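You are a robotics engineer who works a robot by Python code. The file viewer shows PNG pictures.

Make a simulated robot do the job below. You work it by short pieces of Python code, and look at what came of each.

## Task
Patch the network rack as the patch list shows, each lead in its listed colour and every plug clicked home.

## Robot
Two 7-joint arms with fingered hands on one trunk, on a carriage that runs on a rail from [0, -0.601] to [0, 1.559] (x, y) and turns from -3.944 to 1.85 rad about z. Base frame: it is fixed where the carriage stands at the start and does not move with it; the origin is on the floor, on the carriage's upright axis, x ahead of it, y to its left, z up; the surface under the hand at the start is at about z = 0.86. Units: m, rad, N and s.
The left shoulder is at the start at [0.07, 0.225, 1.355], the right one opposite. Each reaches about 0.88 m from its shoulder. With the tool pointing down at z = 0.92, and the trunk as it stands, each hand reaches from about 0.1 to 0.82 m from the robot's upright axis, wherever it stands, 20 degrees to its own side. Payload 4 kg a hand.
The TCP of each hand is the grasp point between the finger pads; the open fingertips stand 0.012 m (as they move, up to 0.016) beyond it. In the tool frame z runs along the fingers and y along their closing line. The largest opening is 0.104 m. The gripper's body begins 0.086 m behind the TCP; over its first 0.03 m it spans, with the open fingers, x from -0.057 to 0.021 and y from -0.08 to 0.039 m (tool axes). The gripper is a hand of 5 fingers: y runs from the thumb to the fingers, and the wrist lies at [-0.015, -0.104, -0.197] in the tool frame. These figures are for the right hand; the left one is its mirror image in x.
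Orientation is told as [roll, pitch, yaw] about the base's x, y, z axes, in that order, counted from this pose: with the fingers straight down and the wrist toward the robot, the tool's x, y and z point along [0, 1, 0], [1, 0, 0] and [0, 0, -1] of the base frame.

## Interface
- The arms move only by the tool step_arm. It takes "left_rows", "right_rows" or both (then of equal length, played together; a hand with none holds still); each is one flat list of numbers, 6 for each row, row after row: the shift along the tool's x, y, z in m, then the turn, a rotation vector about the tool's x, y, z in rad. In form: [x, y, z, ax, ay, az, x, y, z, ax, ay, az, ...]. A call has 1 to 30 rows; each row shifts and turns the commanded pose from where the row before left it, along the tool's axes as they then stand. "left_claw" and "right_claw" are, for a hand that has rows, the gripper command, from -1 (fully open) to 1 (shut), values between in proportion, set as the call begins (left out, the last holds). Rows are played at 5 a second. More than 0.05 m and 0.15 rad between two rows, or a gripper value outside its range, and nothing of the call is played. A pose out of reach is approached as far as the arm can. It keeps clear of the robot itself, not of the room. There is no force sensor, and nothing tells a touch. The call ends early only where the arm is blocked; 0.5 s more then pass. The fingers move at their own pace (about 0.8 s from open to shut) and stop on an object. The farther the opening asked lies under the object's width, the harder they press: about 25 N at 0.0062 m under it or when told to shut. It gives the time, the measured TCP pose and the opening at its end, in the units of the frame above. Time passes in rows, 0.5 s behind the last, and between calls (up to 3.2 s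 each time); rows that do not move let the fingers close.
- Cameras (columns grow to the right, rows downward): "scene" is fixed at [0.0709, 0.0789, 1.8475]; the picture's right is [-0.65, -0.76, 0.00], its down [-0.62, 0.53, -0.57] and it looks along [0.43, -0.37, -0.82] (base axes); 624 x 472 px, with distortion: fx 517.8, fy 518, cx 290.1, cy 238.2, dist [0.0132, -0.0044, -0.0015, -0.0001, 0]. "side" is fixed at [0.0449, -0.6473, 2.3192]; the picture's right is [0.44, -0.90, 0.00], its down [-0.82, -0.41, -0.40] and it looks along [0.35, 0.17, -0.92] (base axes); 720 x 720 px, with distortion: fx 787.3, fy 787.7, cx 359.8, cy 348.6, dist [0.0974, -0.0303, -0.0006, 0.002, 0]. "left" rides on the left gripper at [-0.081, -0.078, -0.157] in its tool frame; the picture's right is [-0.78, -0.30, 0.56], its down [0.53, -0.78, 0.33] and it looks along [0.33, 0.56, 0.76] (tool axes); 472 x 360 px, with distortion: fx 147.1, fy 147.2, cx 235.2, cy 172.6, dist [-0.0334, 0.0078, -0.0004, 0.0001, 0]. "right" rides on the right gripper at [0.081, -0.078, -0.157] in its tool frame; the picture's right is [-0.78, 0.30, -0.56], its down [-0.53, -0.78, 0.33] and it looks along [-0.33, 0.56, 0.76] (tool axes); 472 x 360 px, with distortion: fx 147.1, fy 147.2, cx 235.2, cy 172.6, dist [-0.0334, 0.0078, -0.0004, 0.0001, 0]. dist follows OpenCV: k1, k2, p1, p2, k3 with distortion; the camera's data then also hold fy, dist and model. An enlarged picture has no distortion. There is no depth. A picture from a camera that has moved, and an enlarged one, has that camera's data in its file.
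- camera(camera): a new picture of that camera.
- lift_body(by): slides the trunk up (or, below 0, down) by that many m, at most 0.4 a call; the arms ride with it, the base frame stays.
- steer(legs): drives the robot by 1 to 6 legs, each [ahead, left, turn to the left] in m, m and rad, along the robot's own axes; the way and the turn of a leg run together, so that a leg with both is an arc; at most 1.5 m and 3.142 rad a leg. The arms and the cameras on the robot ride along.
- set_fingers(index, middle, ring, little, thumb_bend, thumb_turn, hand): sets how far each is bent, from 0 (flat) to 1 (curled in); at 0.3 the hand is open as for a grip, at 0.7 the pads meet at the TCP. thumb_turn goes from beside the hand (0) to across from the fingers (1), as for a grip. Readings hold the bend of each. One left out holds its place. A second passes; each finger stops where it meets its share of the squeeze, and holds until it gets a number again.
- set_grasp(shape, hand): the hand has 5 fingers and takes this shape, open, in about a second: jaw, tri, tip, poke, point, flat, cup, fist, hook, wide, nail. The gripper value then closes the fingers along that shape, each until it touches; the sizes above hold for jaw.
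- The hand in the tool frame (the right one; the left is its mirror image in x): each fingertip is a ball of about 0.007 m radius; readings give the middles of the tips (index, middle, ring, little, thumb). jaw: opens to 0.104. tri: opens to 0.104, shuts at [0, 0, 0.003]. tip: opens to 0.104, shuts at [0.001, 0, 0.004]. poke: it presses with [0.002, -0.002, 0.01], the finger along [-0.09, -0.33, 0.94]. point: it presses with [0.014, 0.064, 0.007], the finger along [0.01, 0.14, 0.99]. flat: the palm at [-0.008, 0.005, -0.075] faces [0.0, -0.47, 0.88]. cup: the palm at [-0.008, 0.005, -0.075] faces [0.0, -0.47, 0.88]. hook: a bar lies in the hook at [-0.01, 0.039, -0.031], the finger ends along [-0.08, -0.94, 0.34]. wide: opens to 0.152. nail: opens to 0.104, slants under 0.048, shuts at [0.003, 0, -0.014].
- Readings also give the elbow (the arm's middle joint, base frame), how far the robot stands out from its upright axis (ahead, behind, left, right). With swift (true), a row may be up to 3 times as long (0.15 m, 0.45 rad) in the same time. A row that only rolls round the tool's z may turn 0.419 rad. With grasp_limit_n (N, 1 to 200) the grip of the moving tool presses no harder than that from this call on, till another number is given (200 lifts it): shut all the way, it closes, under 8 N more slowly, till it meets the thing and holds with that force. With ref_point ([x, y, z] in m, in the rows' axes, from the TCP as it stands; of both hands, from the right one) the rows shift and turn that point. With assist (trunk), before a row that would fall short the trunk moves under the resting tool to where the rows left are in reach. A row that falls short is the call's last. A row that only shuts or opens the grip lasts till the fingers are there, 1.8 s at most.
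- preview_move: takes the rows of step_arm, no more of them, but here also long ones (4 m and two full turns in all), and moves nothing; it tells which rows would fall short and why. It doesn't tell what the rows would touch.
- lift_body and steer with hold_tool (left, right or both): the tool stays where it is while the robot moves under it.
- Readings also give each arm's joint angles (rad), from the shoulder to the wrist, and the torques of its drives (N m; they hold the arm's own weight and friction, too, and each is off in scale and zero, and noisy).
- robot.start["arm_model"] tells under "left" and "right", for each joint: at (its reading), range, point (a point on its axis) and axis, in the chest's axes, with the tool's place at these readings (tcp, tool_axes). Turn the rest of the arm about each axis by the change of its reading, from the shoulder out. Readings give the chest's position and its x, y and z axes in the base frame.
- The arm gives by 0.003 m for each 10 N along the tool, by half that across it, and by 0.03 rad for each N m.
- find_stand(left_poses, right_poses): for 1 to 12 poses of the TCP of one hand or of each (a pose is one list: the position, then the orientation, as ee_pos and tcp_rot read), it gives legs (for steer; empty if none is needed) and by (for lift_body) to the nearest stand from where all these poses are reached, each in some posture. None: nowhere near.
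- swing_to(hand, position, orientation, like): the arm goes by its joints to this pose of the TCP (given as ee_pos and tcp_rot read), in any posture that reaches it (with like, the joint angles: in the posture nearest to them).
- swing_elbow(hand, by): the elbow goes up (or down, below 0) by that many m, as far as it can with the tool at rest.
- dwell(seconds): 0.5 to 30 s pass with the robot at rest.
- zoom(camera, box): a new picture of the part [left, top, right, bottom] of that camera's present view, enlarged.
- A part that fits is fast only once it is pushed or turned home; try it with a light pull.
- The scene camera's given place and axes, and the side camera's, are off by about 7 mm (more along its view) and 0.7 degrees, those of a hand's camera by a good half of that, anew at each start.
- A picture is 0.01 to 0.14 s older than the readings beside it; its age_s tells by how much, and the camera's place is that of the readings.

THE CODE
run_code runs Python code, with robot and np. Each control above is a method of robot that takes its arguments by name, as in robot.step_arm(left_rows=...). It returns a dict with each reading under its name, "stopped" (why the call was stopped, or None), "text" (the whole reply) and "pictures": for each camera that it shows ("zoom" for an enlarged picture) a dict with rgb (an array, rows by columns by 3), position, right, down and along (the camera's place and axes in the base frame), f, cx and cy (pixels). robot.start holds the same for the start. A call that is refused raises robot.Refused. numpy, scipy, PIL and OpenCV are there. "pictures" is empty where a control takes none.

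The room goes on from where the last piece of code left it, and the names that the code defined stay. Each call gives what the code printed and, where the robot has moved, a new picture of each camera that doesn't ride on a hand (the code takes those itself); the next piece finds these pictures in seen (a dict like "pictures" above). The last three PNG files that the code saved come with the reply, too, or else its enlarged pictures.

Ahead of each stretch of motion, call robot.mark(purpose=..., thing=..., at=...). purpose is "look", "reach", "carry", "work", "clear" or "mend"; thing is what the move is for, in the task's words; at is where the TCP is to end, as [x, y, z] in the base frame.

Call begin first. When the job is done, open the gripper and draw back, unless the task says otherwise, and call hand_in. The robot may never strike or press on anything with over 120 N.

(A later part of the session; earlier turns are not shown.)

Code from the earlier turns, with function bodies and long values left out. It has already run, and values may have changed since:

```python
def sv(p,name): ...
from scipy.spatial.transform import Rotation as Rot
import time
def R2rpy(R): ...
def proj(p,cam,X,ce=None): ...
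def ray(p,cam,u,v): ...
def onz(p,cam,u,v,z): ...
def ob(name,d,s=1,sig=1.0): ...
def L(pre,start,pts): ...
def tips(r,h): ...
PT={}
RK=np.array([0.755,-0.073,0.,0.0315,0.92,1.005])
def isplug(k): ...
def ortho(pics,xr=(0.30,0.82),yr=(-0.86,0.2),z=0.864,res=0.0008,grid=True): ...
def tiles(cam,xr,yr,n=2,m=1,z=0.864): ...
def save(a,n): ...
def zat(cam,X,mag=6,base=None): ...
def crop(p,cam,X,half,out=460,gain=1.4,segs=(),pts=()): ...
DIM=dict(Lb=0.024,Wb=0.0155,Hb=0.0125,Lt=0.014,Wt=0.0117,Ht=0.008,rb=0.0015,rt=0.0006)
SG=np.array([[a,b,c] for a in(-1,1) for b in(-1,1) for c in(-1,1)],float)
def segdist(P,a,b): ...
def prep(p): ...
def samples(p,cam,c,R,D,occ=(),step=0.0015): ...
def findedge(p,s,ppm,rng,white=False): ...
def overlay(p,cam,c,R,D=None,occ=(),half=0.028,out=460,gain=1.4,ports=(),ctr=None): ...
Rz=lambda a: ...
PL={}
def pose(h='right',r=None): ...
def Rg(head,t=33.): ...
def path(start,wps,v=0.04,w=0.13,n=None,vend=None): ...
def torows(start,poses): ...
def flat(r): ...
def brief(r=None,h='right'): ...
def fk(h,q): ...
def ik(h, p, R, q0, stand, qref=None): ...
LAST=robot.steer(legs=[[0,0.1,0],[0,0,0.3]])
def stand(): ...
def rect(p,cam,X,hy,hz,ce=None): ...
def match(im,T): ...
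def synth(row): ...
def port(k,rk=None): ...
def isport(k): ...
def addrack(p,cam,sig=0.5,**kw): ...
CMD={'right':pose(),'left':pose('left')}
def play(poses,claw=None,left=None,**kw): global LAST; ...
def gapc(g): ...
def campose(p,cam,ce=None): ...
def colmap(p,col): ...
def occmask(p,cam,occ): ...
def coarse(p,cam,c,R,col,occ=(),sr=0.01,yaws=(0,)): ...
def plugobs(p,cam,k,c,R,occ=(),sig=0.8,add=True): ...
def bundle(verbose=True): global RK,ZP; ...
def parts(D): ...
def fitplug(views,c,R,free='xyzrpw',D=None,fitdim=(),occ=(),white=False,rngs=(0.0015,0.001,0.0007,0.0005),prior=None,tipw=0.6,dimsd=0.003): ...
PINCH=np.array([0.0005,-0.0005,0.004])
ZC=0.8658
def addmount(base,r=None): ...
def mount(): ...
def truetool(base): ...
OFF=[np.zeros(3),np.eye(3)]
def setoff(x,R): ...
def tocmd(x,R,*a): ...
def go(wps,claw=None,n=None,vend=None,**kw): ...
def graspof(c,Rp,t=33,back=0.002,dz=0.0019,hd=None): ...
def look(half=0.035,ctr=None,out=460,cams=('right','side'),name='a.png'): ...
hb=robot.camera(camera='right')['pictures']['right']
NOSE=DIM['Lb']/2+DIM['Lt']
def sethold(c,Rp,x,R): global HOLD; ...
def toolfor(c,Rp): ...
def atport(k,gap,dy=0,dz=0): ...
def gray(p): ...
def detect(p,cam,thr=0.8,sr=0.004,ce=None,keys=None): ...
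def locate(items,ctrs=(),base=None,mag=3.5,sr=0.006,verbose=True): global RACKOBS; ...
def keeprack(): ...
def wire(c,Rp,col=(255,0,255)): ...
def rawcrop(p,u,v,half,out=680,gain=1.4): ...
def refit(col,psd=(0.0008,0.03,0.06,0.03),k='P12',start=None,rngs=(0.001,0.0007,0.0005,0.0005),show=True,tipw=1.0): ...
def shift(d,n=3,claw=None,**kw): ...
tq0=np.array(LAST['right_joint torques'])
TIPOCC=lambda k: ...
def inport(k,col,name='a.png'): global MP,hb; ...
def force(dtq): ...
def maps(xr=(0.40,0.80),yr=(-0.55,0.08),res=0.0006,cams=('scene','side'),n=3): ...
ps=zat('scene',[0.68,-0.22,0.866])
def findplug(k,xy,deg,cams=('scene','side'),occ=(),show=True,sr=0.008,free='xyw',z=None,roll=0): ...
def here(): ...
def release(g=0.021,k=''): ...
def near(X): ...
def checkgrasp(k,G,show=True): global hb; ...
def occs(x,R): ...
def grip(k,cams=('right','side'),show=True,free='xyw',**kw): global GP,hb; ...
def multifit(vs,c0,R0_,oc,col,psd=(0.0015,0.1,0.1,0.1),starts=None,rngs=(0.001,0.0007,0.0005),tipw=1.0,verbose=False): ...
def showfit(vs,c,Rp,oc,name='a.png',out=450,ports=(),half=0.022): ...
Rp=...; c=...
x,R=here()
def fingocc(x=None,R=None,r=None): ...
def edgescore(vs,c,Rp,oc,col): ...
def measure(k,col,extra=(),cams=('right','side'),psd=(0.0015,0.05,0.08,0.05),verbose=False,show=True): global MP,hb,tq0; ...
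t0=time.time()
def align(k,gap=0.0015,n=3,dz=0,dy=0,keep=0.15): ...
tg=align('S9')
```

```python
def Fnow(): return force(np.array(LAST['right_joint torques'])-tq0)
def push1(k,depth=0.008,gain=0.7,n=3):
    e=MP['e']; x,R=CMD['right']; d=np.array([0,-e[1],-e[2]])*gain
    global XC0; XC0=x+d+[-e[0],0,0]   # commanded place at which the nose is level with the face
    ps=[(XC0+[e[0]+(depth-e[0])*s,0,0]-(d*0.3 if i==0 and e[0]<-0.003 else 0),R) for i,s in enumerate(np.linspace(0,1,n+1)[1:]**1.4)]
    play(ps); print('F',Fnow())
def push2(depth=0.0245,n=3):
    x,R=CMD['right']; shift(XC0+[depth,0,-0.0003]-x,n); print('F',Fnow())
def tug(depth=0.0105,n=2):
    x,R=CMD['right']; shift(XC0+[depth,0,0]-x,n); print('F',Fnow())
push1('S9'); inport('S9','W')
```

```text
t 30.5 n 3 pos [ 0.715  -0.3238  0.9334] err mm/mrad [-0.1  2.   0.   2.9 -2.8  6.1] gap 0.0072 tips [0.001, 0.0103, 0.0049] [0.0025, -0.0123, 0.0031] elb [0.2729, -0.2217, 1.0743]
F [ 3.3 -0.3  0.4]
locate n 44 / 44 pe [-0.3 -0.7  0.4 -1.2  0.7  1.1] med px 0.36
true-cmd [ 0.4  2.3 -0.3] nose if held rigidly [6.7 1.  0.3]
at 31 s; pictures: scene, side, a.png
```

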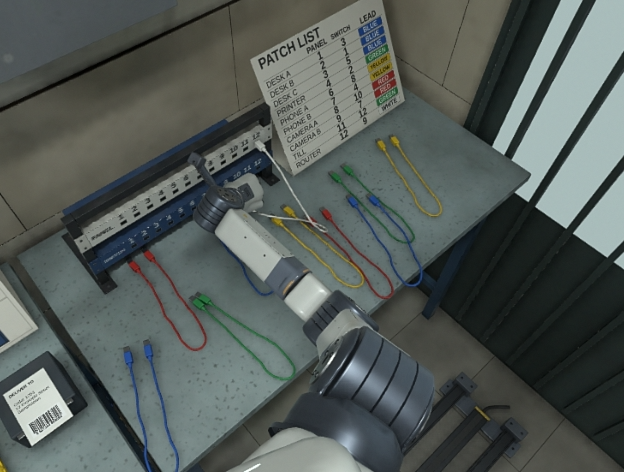

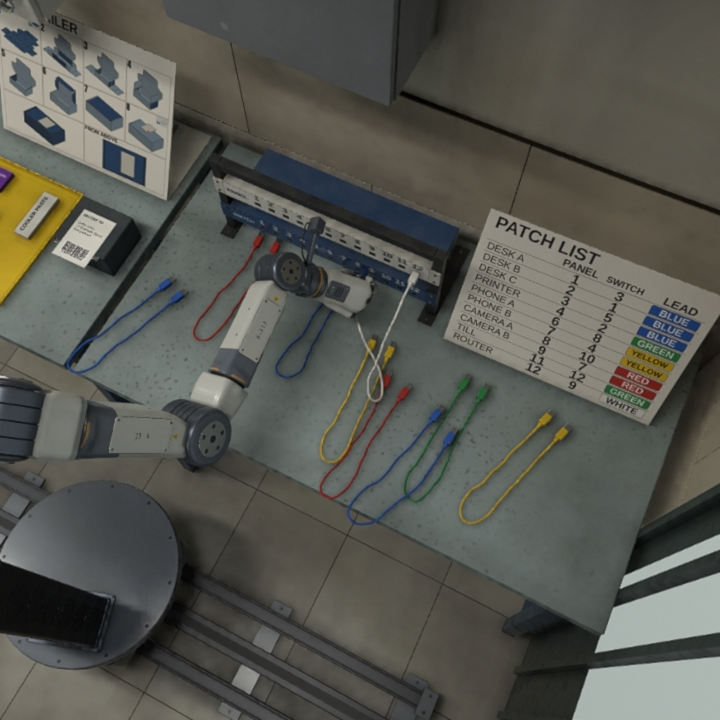

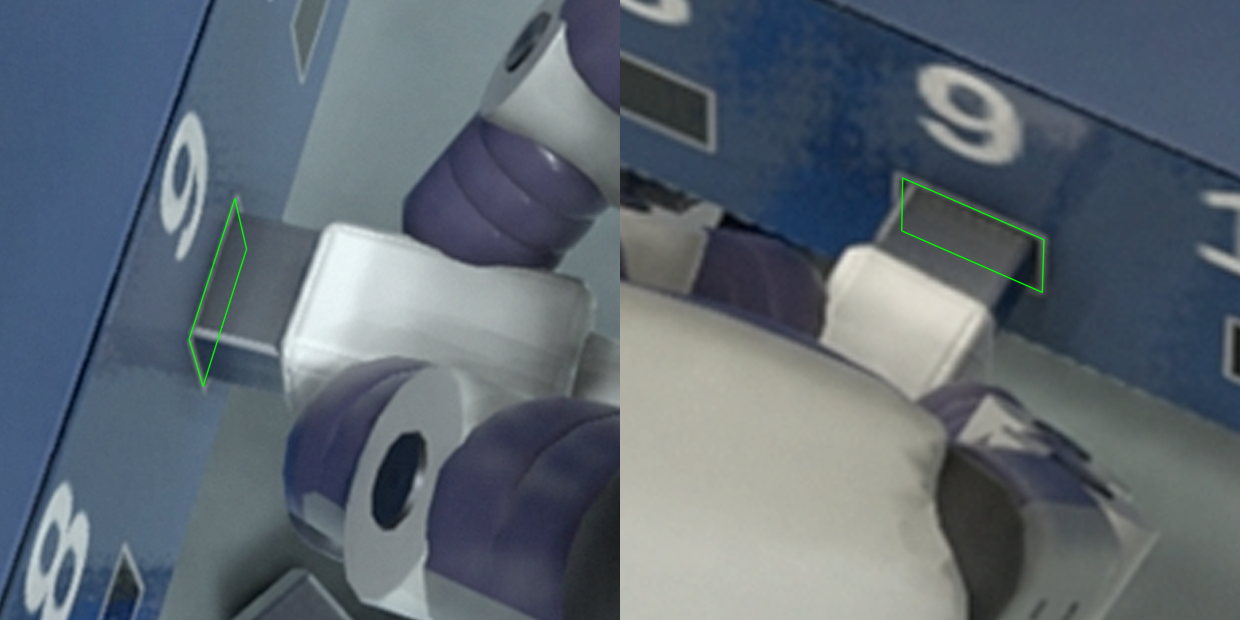

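```python
push2(); inport('S9','W','b.png'); tug(); inport('S9','W')
```

```text
t 32.0 n 3 pos [ 0.7261 -0.3242  0.9347] err mm/mrad [-5.5  1.6  1.6  1.7  6.3  1.2] gap 0.006 tips [0.001, 0.0103, 0.0049] [-0.0008, -0.0116, 0.003] elb [0.2893, -0.2193, 1.0785]
F [19.9 -2.2 -1.4]
locate n 39 / 39 pe [-0.9 -0.5  0.2 -0.3  1.2  1.3] med px 0.51
true-cmd [-6.5  1.2  1.1] nose if held rigidly [16.3 -0.3  1.2]
t 33.0 n 2 pos [ 0.7219 -0.3238  0.9334] err mm/mrad [ 4.3  2.   0.   0.9 -2.7  6.1] gap 0.0059 tips [0.001, 0.0103, 0.0049] [0.0031, -0.0115, 0.0034] elb [0.2812, -0.2235, 1.0756]
F [-4.1 -0.3  0. ]
locate n 42 / 42 pe [-0.2 -0.2  0.7 -0.8  0.3 -0.2] med px 0.48
true-cmd [ 4.   2.3 -0.4] nose if held rigidly [12.8  1.   0.3]
at 33 s; pictures: scene, side, b.png, a.png
```

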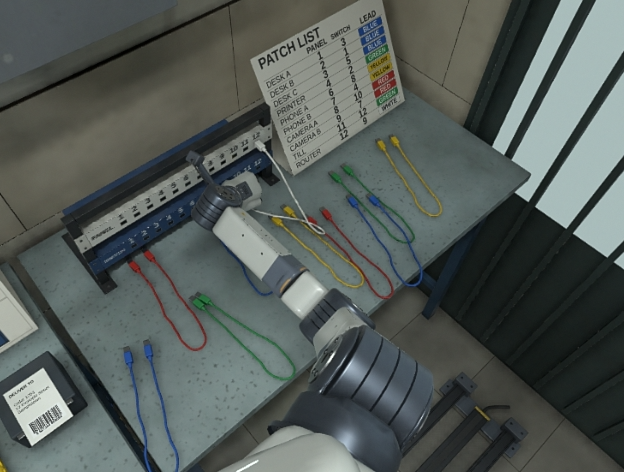

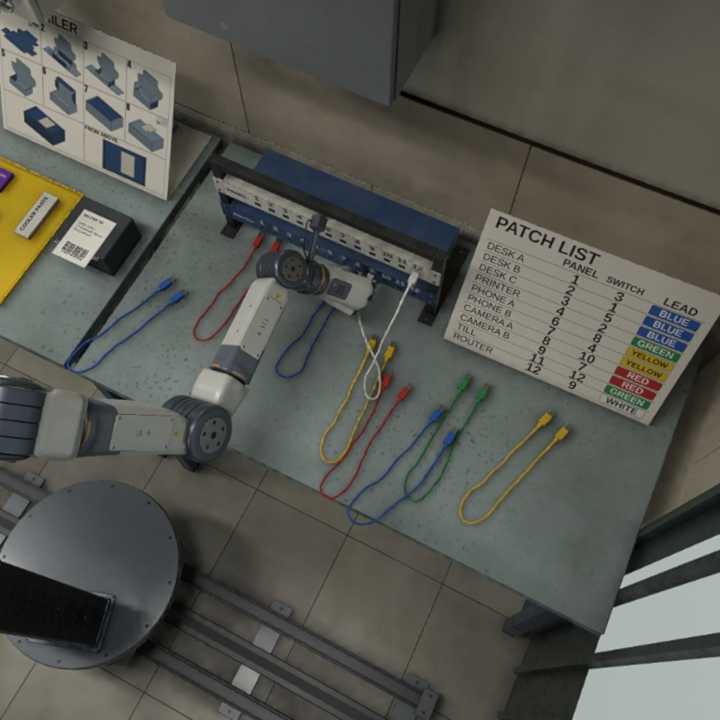

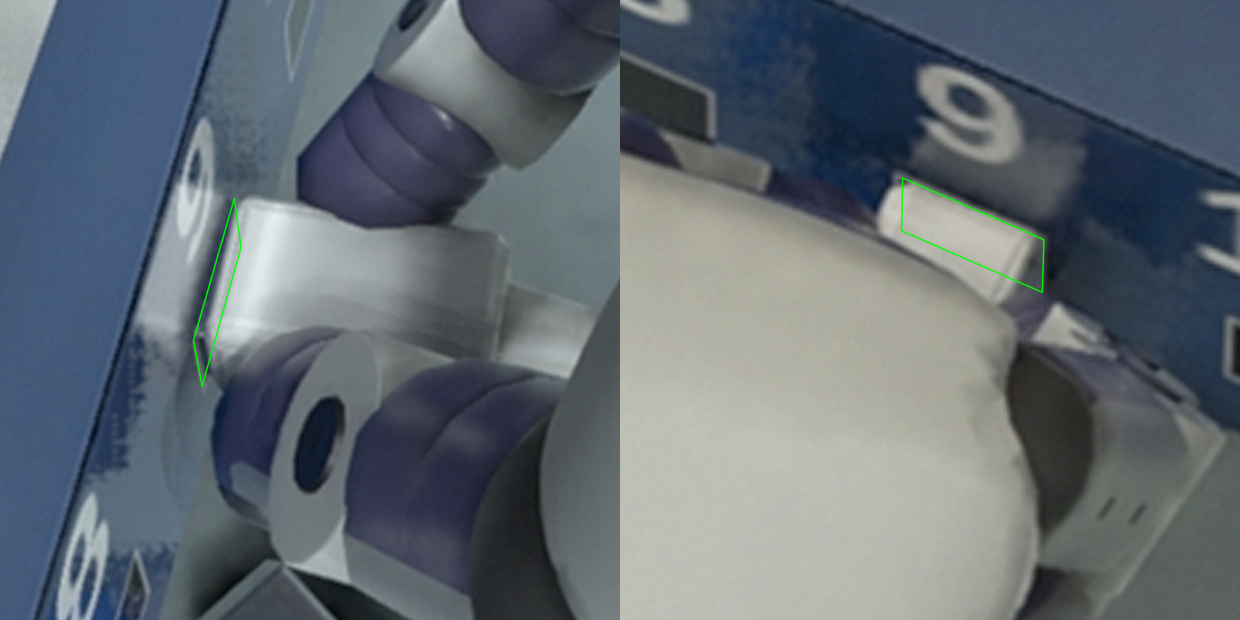

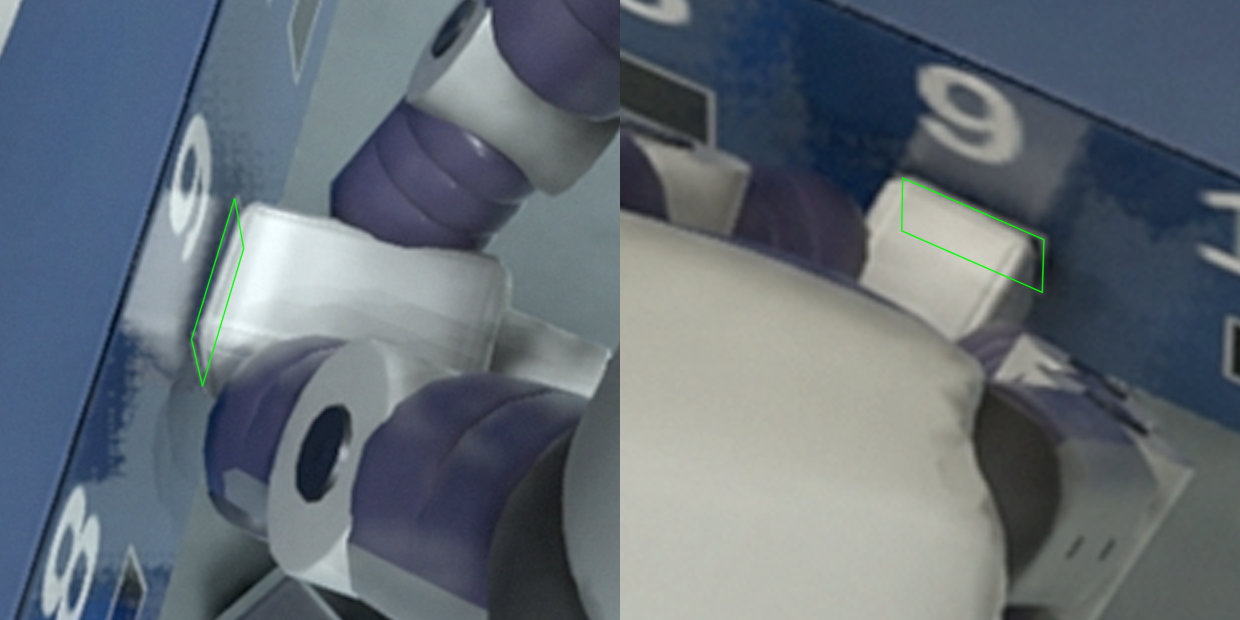

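```python
x,R=truetool(hb); Xc=x+R@np.array([0.085,-0.085,-0.166])
pa=zat('side',Xc);pb=zat('scene',Xc)
Rc,t=campose(hb,'right')
def boxsegs(c,R,h,col=(255,0,255)):
    V=c+(SG*h)@R.T
    return [(V[i],V[j],col) for i in range(8) for j in range(i) if np.abs(SG[i]-SG[j]).sum()==2]
sg=boxsegs(t-Rc[:,2]*0.013,Rc,np.array([0.016,0.016,0.011]))
save(np.hstack([crop(pa,'side',Xc,130,600,segs=sg,pts=[(t,)]),crop(pb,'scene',Xc,130,600,segs=sg,pts=[(t,)])]),'a.png')
oc=fingocc(x,R)
p=zat('right',[0.72,-0.28,0.866],3,hb); p['_pe']=hb['_pe']; sv(p,'b.png')
findplug('B3',(0.742,-0.27),-27,('right',),occ=oc)
```

```text
B3 score 0.77 [ 0.7393 -0.2686  0.8658] rpy [  0.    0.  -29.3] [58] 0.079
at 33 s; pictures: a.png, b.png, p.png
```

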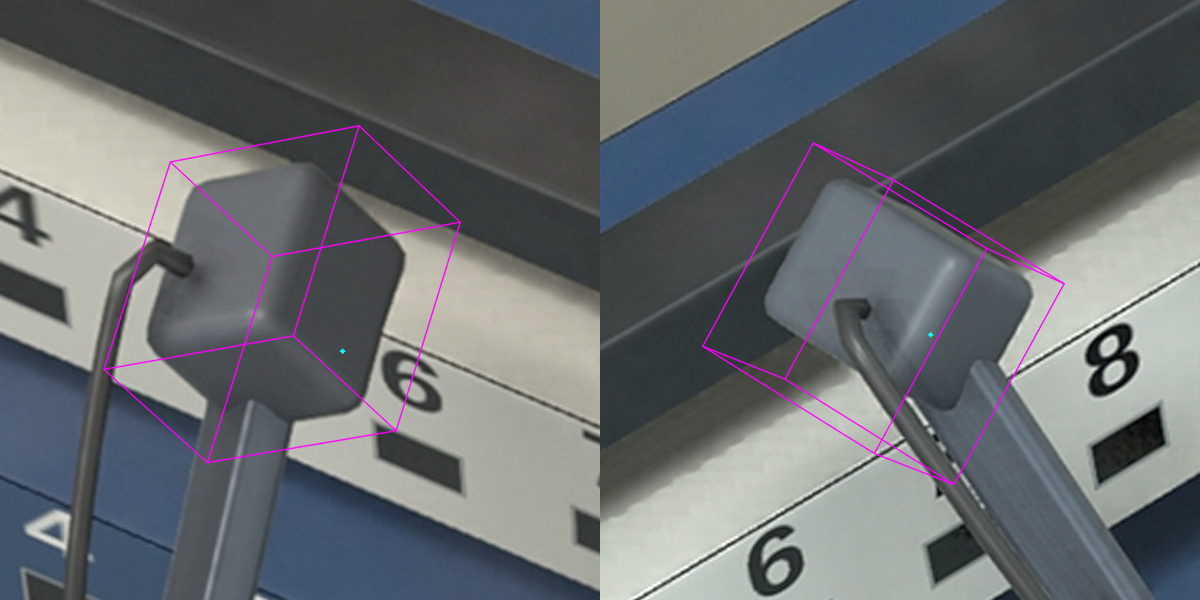

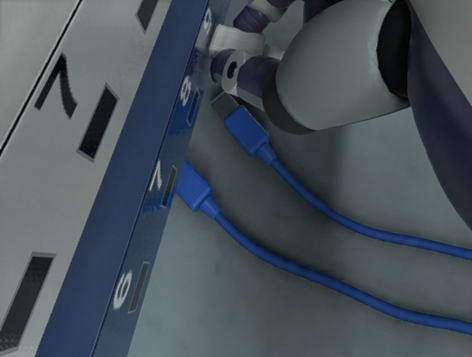

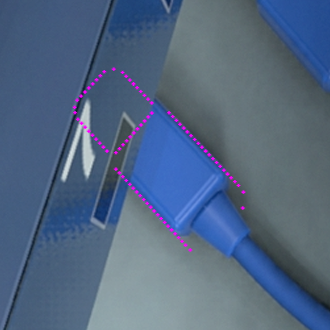

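```python
mp,mR=mount()
HS=[((0.001,0.018,0.004),7),((0.001,0.027,-0.009),9),((0.002,0.038,-0.028),11),((0.004,0.033,-0.05),11),((0.005,0.028,-0.072),13),((0.006,0.0,-0.085),15),((0.003,-0.03,-0.1),19),((0.003,-0.04,-0.07),20),((0,-0.019,0.003),7),((0,-0.028,-0.017),11),((0,-0.033,-0.04),12),((-0.015,-0.07,-0.15),40),((-0.015,-0.104,-0.197),55)]
HS=[(np.array(a),r/1000) for a,r in HS]+[(mp+mR@(s*[0.011,0.011,0.008]+[0,0,-0.013]),0.002) for s in SG]
def rackclear(x,R):
    best=(9,None)
    for i,(q,r) in enumerate(HS):
        w=x+R@q
        for lo,hi in[((RK[0],-0.465,0.9135),(0.9,0.025,0.96)),((RK[0],-0.465,0.998),(0.8,0.025,1.045)),((0.741,-0.465,1.07),(0.77,0.025,1.095)),((0.741,-0.465,0.86),(0.77,-0.438,1.095)),((0.741,0.0,0.86),(0.77,0.025,1.095))]:
            d=np.linalg.norm(np.maximum(0,np.maximum(np.array(lo)-w,w-np.array(hi))))-r
            if d<best[0]: best=(round(d*1e3,1),i)
    return best
for k,yaw in[('B3',-27),('B4',-31)]:
    c,Rp,s=coarse(ps,'scene',np.r_[PT[k][:2],ZC],Rz(np.radians(yaw)),'B',(),0.005,np.radians([-4,-2,0,2,4])); c=onz(ps,'scene',*proj(ps,'scene',c),ZC)
    c,Rp,_,inf=fitplug([(ps,'scene')],c,Rp,'xyw'); PL[k]=(c,Rp); print(k,c,np.degrees(np.arctan2(Rp[1,0],Rp[0,0])),inf['med'])
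    for t in(37,40,42): print(' t',t,[(hd,rackclear(*graspof(c,Rp,t,0.003,0.002,np.radians(hd)))) for hd in(-10,-15,-20,-25,-30)])
for t in(33,37,40): print('R2',t,rackclear(*graspof(PT['R2'],Rz(0.06),t,0.003)))
```

```text
B3 [ 0.7433 -0.271   0.8658] -29.076934136998766 0.091
 t 37 [(-10, (np.float64(177.9), 20)), (-15, (np.float64(-2.0), 16)), (-20, (np.float64(-0.5), 13)), (-25, (np.float64(-0.5), 7)), (-30, (np.float64(-5.2), 7))]
 t 40 [(-10, (np.float64(178.2), 20)), (-15, (np.float64(173.4), 20)), (-20, (np.float64(-2.0), 16)), (-25, (np.float64(-2.0), 16)), (-30, (np.float64(-2.5), 7))]
 t 42 [(-10, (np.float64(178.6), 20)), (-15, (np.float64(173.0), 20)), (-20, (np.float64(168.5), 20)), (-25, (np.float64(-2.0), 16)), (-30, (np.float64(-0.8), 7))]
B4 [ 0.7201 -0.3029  0.8658] -33.59613521113502 0.281
 t 37 [(-10, (np.float64(213.9), 20)), (-15, (np.float64(209.7), 20)), (-20, (np.float64(206.4), 20)), (-25, (np.float64(204.2), 20)), (-30, (np.float64(-2.0), 16))]
 t 40 [(-10, (np.float64(214.8), 20)), (-15, (np.float64(209.5), 20)), (-20, (np.float64(205.1), 20)), (-25, (np.float64(201.7), 20)), (-30, (np.float64(199.4), 20))]
 t 42 [(-10, (np.float64(215.6), 20)), (-15, (np.float64(209.6), 20)), (-20, (np.float64(204.5), 20)), (-25, (np.float64(200.3), 20)), (-30, (np.float64(197.3), 20))]
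R2 33 (np.float64(45.7), 20)
R2 37 (np.float64(57.7), 20)
R2 40 (np.float64(66.7), 20)
at 33 s; pictures: none, as the robot has not moved
```

```python
BOXES=[((RK[0],-0.465,0.9135),(0.9,0.025,0.96)),((RK[0],-0.465,0.998),(0.8,0.025,1.045)),((0.741,-0.465,1.07),(0.77,0.025,1.095)),((0.741,-0.465,0.86),(0.77,-0.438,1.095)),((0.741,0.0,0.86),(0.77,0.025,1.095))]
def rackclear(x,R):
    W=x+np.array([q for q,r in HS])@R.T; rr=np.array([r for q,r in HS])
    d=np.min([np.linalg.norm(np.maximum(0,np.maximum(np.array(lo)-W,W-np.array(hi))),axis=1)-rr for lo,hi in BOXES],0)
    return round(float(d.min()*1e3),1),int(d.argmin())
for k in['B3','B4']:
    for t in(37,40,42): print(k,' t',t,[(hd,rackclear(*graspof(*PL[k],t,0.003,0.002,np.radians(hd)))) for hd in(-5,-10,-15,-20,-25,-30)])
for t in(33,37,40): print('R2',t,rackclear(*graspof(PT['R2'],Rz(0.06),t,0.003)))
print(rackclear(*truetool(hb)))
```

```text
B3  t 37 [(-5, (12.2, 10)), (-10, (4.8, 16)), (-15, (-2.0, 16)), (-20, (-2.0, 16)), (-25, (-2.0, 16)), (-30, (-5.2, 7))]
B3  t 40 [(-5, (14.4, 10)), (-10, (11.7, 10)), (-15, (5.3, 16)), (-20, (-2.0, 16)), (-25, (-2.0, 16)), (-30, (-2.5, 7))]
B3  t 42 [(-5, (15.9, 10)), (-10, (13.2, 10)), (-15, (10.5, 10)), (-20, (2.4, 16)), (-25, (-2.0, 16)), (-30, (-2.0, 16))]
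B4  t 37 [(-5, (31.8, 9)), (-10, (27.9, 14)), (-15, (19.6, 16)), (-20, (11.2, 16)), (-25, (3.0, 16)), (-30, (-2.0, 16))]
B4  t 40 [(-5, (32.9, 9)), (-10, (31.1, 9)), (-15, (28.4, 16)), (-20, (19.8, 16)), (-25, (11.2, 16)), (-30, (2.7, 16))]
B4  t 42 [(-5, (33.7, 9)), (-10, (31.8, 9)), (-15, (30.0, 9)), (-20, (25.5, 16)), (-25, (16.7, 16)), (-30, (7.9, 16))]
R2 33 (14.3, 2)
R2 37 (16.5, 2)
R2 40 (18.2, 2)
(6.5, 8)
at 33 s; pictures: none, as the robot has not moved
```

```python
def go(wps,claw=None,n=None,vend=None,minclear=3,**kw):
    ps=path(CMD['right'],[tocmd(*w) for w in wps],n=n,vend=vend)
    cl=[rackclear(x+OFF[0],OFF[1]@R) for x,R in ps]
    if min(cl)[0]<minclear: raise RuntimeError('rack clearance %s'%cl)
    pv=robot.preview_move(right_rows=flat(torows(CMD['right'],ps if len(ps)<=30 else ps[1::2])))['text']
    if not pv.startswith('every row'): raise RuntimeError(pv)
    return play(ps,claw,**kw)
def graspof(c,Rp,t=38,back=0.003,dz=0.0022,hd=None):
    if hd is None: hd=np.arctan2(Rp[1,0],Rp[0,0])
    R=Rg(hd,t); g=c-back*Rp[:,0]; g[2]=ZC+dz
    return g-R@PINCH,R
OFF[0]=np.array([0.0017,0.002,0.0]); OFF[1]=Rot.from_rotvec([0.001,-0.003,0.006]).as_matrix()
G,RGR=graspof(*PL['B3'],t=40,back=0.002,hd=np.radians(-13))
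release(0.024,'in switch port 9'); x,R=here()
robot.mark(purpose='reach',thing='blue lead, first plug',at=G.tolist())
go([(x+[-0.018,0,0.022],R,0.02),(np.array([0.69,-0.272,0.94]),RGR,0.03),(G-RGR[:,2]*0.04,RGR,0.02),(G,RGR,0.01)])
checkgrasp('B3',G)
```

```text
t 34.4 n 1 pos [ 0.7177 -0.3232  0.9331] err mm/mrad [ 0.1  2.6 -0.3  1.  -1.7  2.1] gap 0.0228 tips [-0.0008, 0.0199, 0.0042] [0.0002, -0.0199, 0.0032] elb [0.2784, -0.2213, 1.0759]
t 37.1 n 11 pos [ 0.7367 -0.2691  0.8717] err mm/mrad [-0.1  2.7  1.  -1.4 -4.4  0.7] gap 0.0227 tips [0.0002, 0.0187, 0.0044] [0.0002, -0.0199, 0.0032] elb [0.3114, -0.1579, 1.0706]
locate n 15 / 15 pe [-1.  -0.4 -0.2 -1.1  0.7 -1.3] med px 0.57
true-cmd mm [-0.   3.1  0.9] mrad [ 2.3 -2.1  2.3]
true-target mm [-1.7  1.1  0.9]
at 37 s; pictures: scene, side, a.png
```

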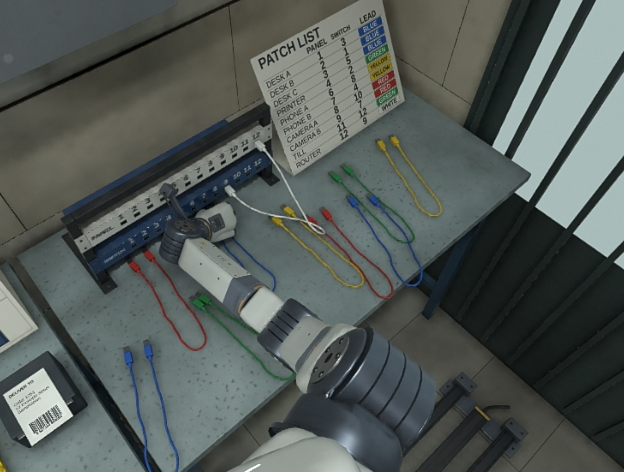

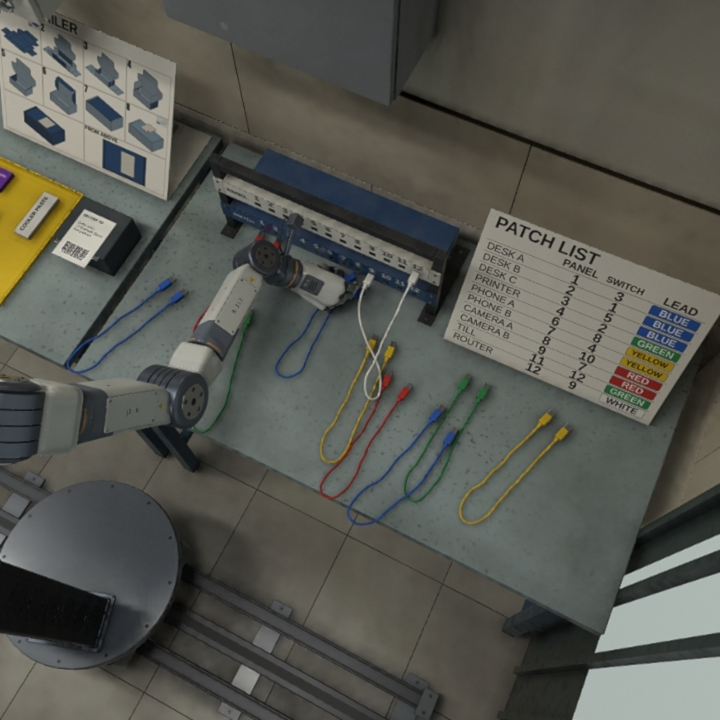

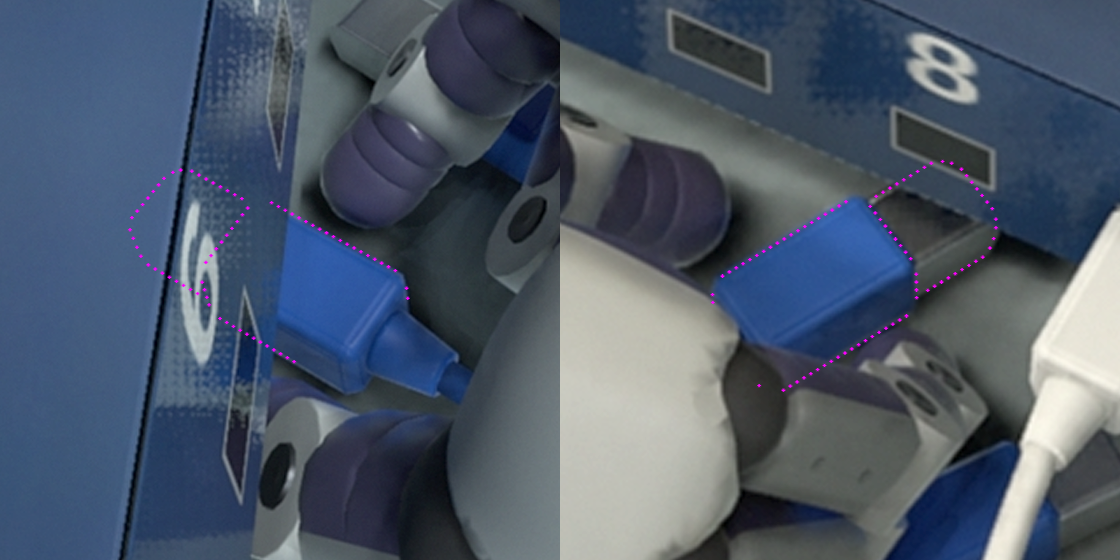

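```python
def grip(k,cams=('right','side'),show=True,pre=None,psd=(0.002,0.06,0.06,0.15),extra=(),yaws=(-0.08,0,0.08),**kw):
    global hb,GP
    x,R=CMD['right']
    if pre is not None: play([(x+np.array(pre),R)])
    play([CMD['right']],claw=1.0,**kw)
    return fitgrip(k,cams,show,psd,extra,yaws)
def fitgrip(k,cams=('right','side'),show=True,psd=(0.002,0.06,0.06,0.15),extra=(),yaws=(-0.08,0,0.08)):
    global hb,GP
    hb=robot.camera(camera='right')['pictures']['right']; addmount(hb)
    pe=locate([],near(pose()[0]),hb); x,R=truetool(hb); oc=occs(x,R); c,Rp=PL[k]; vs=[]
    for cam in cams:
        p=zat(cam,c,6,hb if cam=='right' else None); oc[cam]=oc.get(cam,oc['right'])+list(extra); vs.append((p,cam))
        if cam=='right': p['_pe']=pe
    p,cam=vs[0]; c1,R1,s=coarse(p,cam,c,Rp,k[0],oc[cam],0.005,np.radians(np.arange(-15,16,3))); c1=onz(p,cam,*proj(p,cam,c1),c[2])
    sc,c,Rp,inf=multifit(vs,c1,R1,oc,k[0],psd,[((0,0,dz),(0,pt,yw)) for yw in yaws for dz,pt in((0,0),(0.0012,0.04))])
    sethold(c,Rp,x,R); GP=dict(c=c,Rp=Rp,x=x,R=R,vs=vs)
    print('score %.2f'%sc,'plug',c,'rpy',np.degrees(Rot.from_matrix(Rp).as_euler('xyz')).round(1),'in tool',HOLD[0],'yaw vs hand %.1f'%np.degrees(np.arcsin(-HOLD[1][1,0])),inf['n'],inf['med'])
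    if show: save(np.hstack([overlay(q,cam,c,Rp,occ=oc[cam],out=500,gain=1.3) for q,cam in vs]),'g.png')
    return x,R
x,R=grip('B3',cams=('side',),pre=[0.0024,-0.0013,-0.0003]); look(out=500)
```

```text
t 37.7 n 1 pos [ 0.739  -0.2693  0.8724] err mm/mrad [-0.2  3.8  2.   0.6 -4.8  2.7] gap 0.0225 tips [0.0002, 0.0187, 0.0044] [0.0008, -0.0204, 0.0026] elb [0.3145, -0.1576, 1.0717]
t 38.5 n 1 pos [ 0.7395 -0.2697  0.8727] err mm/mrad [ 0.3  3.4  2.3  0.6 -4.8  2.7] gap 0.0029 tips [0.0, 0.0117, 0.0047] [0.0011, -0.0156, 0.0043] elb [0.3142, -0.16, 1.0746]
locate n 15 / 15 pe [-0.   0.3 -0.5 -1.6  0.4 -1.8] med px 0.67
score 0.56 plug [ 0.7443 -0.269   0.8663] rpy [ -0.6   1.2 -25.2] in tool [-0.0007 -0.0018  0.0068] yaw vs hand -12.1 [45] 0.075
at 38 s; pictures: scene, side, g.png, a.png
```

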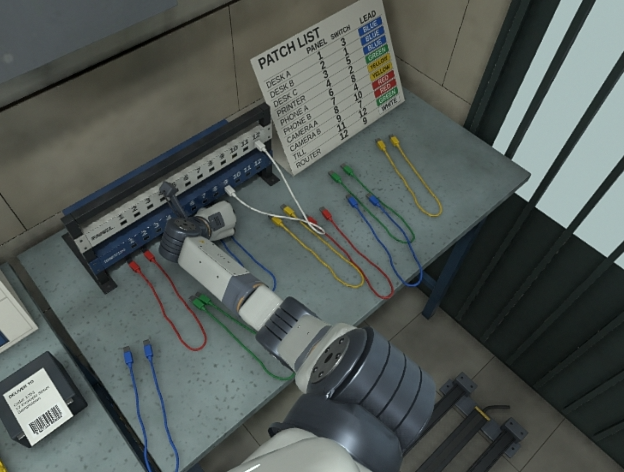

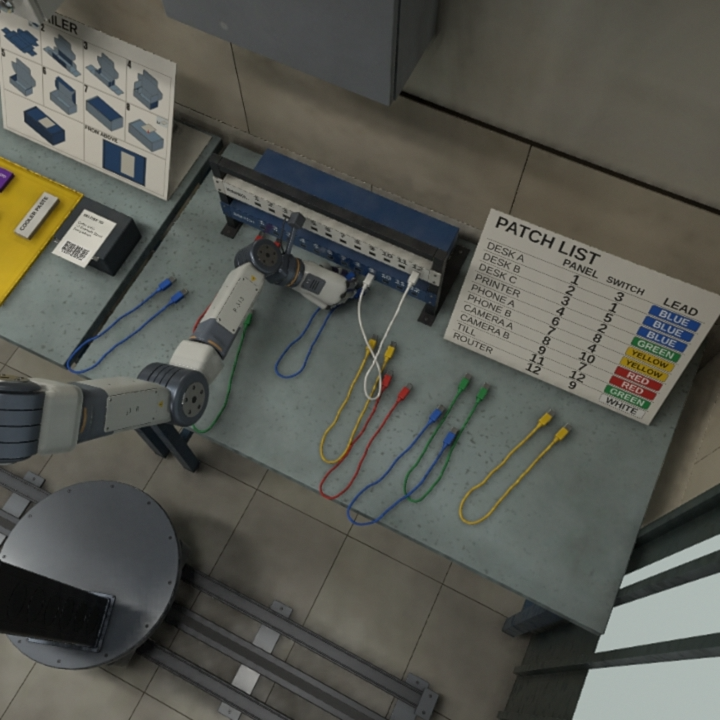

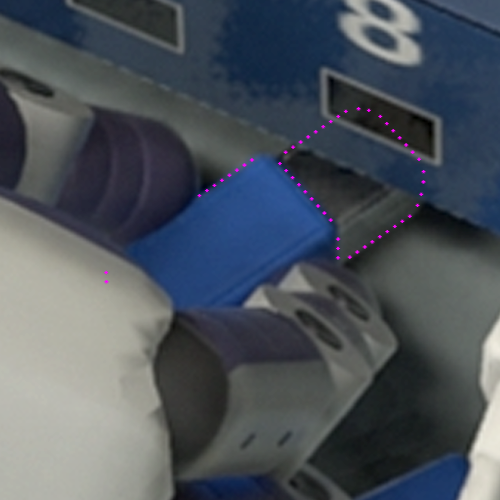

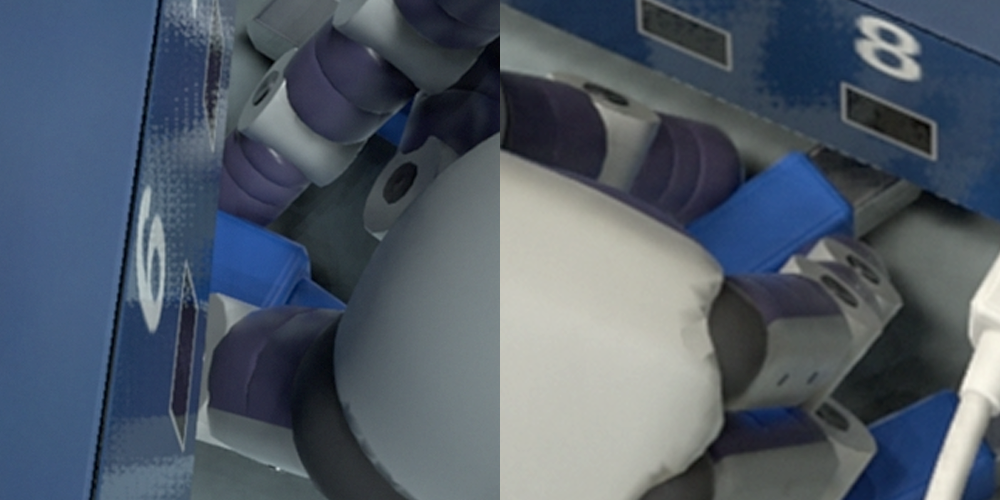

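```python
def measure(k,col,extra=(),cams=('right','side'),psd=(0.002,0.06,0.1,0.1),verbose=False,show=True,start=None):
    global hb,MP,tq0
    hb=robot.camera(camera='right')['pictures']['right']; addmount(hb); tq0=np.array(LAST['right_joint torques'])
    pe=locate([],near(port(k)-[0,-0.02,0]),hb); x,R=truetool(hb); setoff(x,R)
    c0,R0_=x+R@HOLD[0],R@HOLD[1]; oc=occs(x,R); vs=[]
    for cam in cams:
        p=zat(cam,c0+R0_[:,0]*0.01,6,hb if cam=='right' else None)
        if cam=='right': p['_pe']=pe
        vs.append((p,cam)); oc[cam]=oc.get(cam,oc['side'])+list(extra)
    c1,R1,s=coarse(vs[0][0],'right',c0,R0_,col,oc['right'],0.004,np.radians(np.arange(-14,15,2)))
    d=R0_.T@(c1-c0); yw=Rot.from_matrix(R0_.T@R1).as_rotvec()[2]
    st=[(tuple(d*w+[dx,dy-dz*0.45,-d[2]*w+dz][0:3]),(0,pt,(yw+pt*0.4)*w)) for w in(1,0) for pt,dz in((0.03,0),(-0.05,0.0005),(-0.12,0.001)) for dx,dy in([(0,0),(0,0.0008),(0,-0.0008),(0.0008,0)] if w else [(0,0),(0.0012,0)])]
    sc,c,Rp,inf=multifit(vs,c0,R0_,oc,col,psd,start or st,verbose=verbose)
    Rr=Rz(RK[2]); e=Rr.T@(c+Rp[:,0]*NOSE-port(k))
    print('score %.2f'%sc,'nose-port mm',np.round(e*1e3,2),'rigid',np.round((c0+R0_[:,0]*NOSE-port(k))*1e3,1),'rpy deg',np.round(np.degrees(Rot.from_matrix(Rr.T@Rp).as_euler('xyz')),1),'slip mm',np.round((c-c0)*1e3,1),inf['n'],inf['med'])
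    MP=dict(c=c,Rp=Rp,x=x,R=R,vs=vs,oc=oc,e=e,c0=c0,R0=R0_,sc=sc)
    if show: showfit(vs,c,Rp,oc,ports=[k],out=480)
    return e
OFF[0]=np.array([0.001,0.0025,0.0]); x,R=here(); tg=atport('S5',0.008)
print(rackclear(*atport('S5',-0.016)))
robot.mark(purpose='carry',thing='blue lead to switch port 5',at=tg[0].tolist())
go([(x+[-0.012,0.003,0.012],R,0.015),(x+[-0.05,0.02,0.035],Rg(-0.1,40),0.03),(atport('S5',0.028)[0]+[0,-0.008,0],tg[1],0.03),tg+(0.012,)])
measure('S5','B',verbose=True)
```

```text
(-1.6, 0)
t 40.8 n 9 pos [ 0.7004 -0.2018  0.935 ] err mm/mrad [-0.4  2.6  0.9  3.8 -0.2  4.7] gap 0.0085 tips [0.0009, 0.0106, 0.0041] [0.0006, -0.0134, 0.0026] elb [0.2317, -0.2157, 1.0547]
locate n 58 / 58 pe [-1.  -0.7 -0.  -1.4  0.5 -0.3] med px 0.17
true-cmd mm [-0.3  2.1  0.3] mrad [3.3 0.1 4.1]
  0.662 [-1.8  0.4  3. ] [-0.4  6.   4.1] 0.107
  0.609 [-0.9 -0.7  1.3] [3.3 5.9 8.5] 0.145
  0.611 [-1.1 -0.7  1.9] [2.2 5.9 6.3] 0.135
  0.658 [-1.2 -0.1  1.7] [1.4 2.4 5.8] 0.1
  0.658 [-1.2 -0.1  1.7] [1.5 2.4 5.8] 0.105
  0.658 [-1.2 -0.1  1.7] [1.2 2.4 6. ] 0.106
  0.599 [-1.2 -0.1  1.4] [8.  3.4 5.1] 0.132
  0.646 [-0.3 -0.8 -0.1] [ 2.2 -3.7  8.4] 0.081
  0.581 [-0.7 -0.8  0.9] [ 3.3 -7.8  6.7] 0.086
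  0.646 [-0.3 -0.8 -0.1] [ 2.2 -3.7  8.4] 0.081
  0.516 [-1.  -1.1  1.7] [-3.2 -7.2  3.1] 0.118
  0.440 [-1.3 -0.7  2.2] [ 8.4 -8.4  4. ] 0.184
  0.608 [-1.1 -0.2  1.5] [3.6 4.7 4.8] 0.166
  0.440 [ 0.2 -0.1 -1. ] [-0.8 -7.6  3.3] 0.175
  0.516 [-1.  -1.1  1.7] [-3.4 -7.1  3.1] 0.119
  0.511 [-0.9 -1.1  1.5] [-2.9 -7.3  3.3] 0.118
  0.516 [-1.  -1.1  1.7] [-3.2 -7.2  3.1] 0.119
  0.488 [-0.9 -1.1  1.7] [-1.  -8.6  3.4] 0.141
score 0.66 nose-port mm [-11.25   1.83   0.6 ] rigid [-9.3 -0.4  0.3] rpy deg [-0.2  6.1  4.2] slip mm [-1.8  0.4  3. ] [45, 42] 0.107
at 41 s; pictures: scene, side, a.png
```

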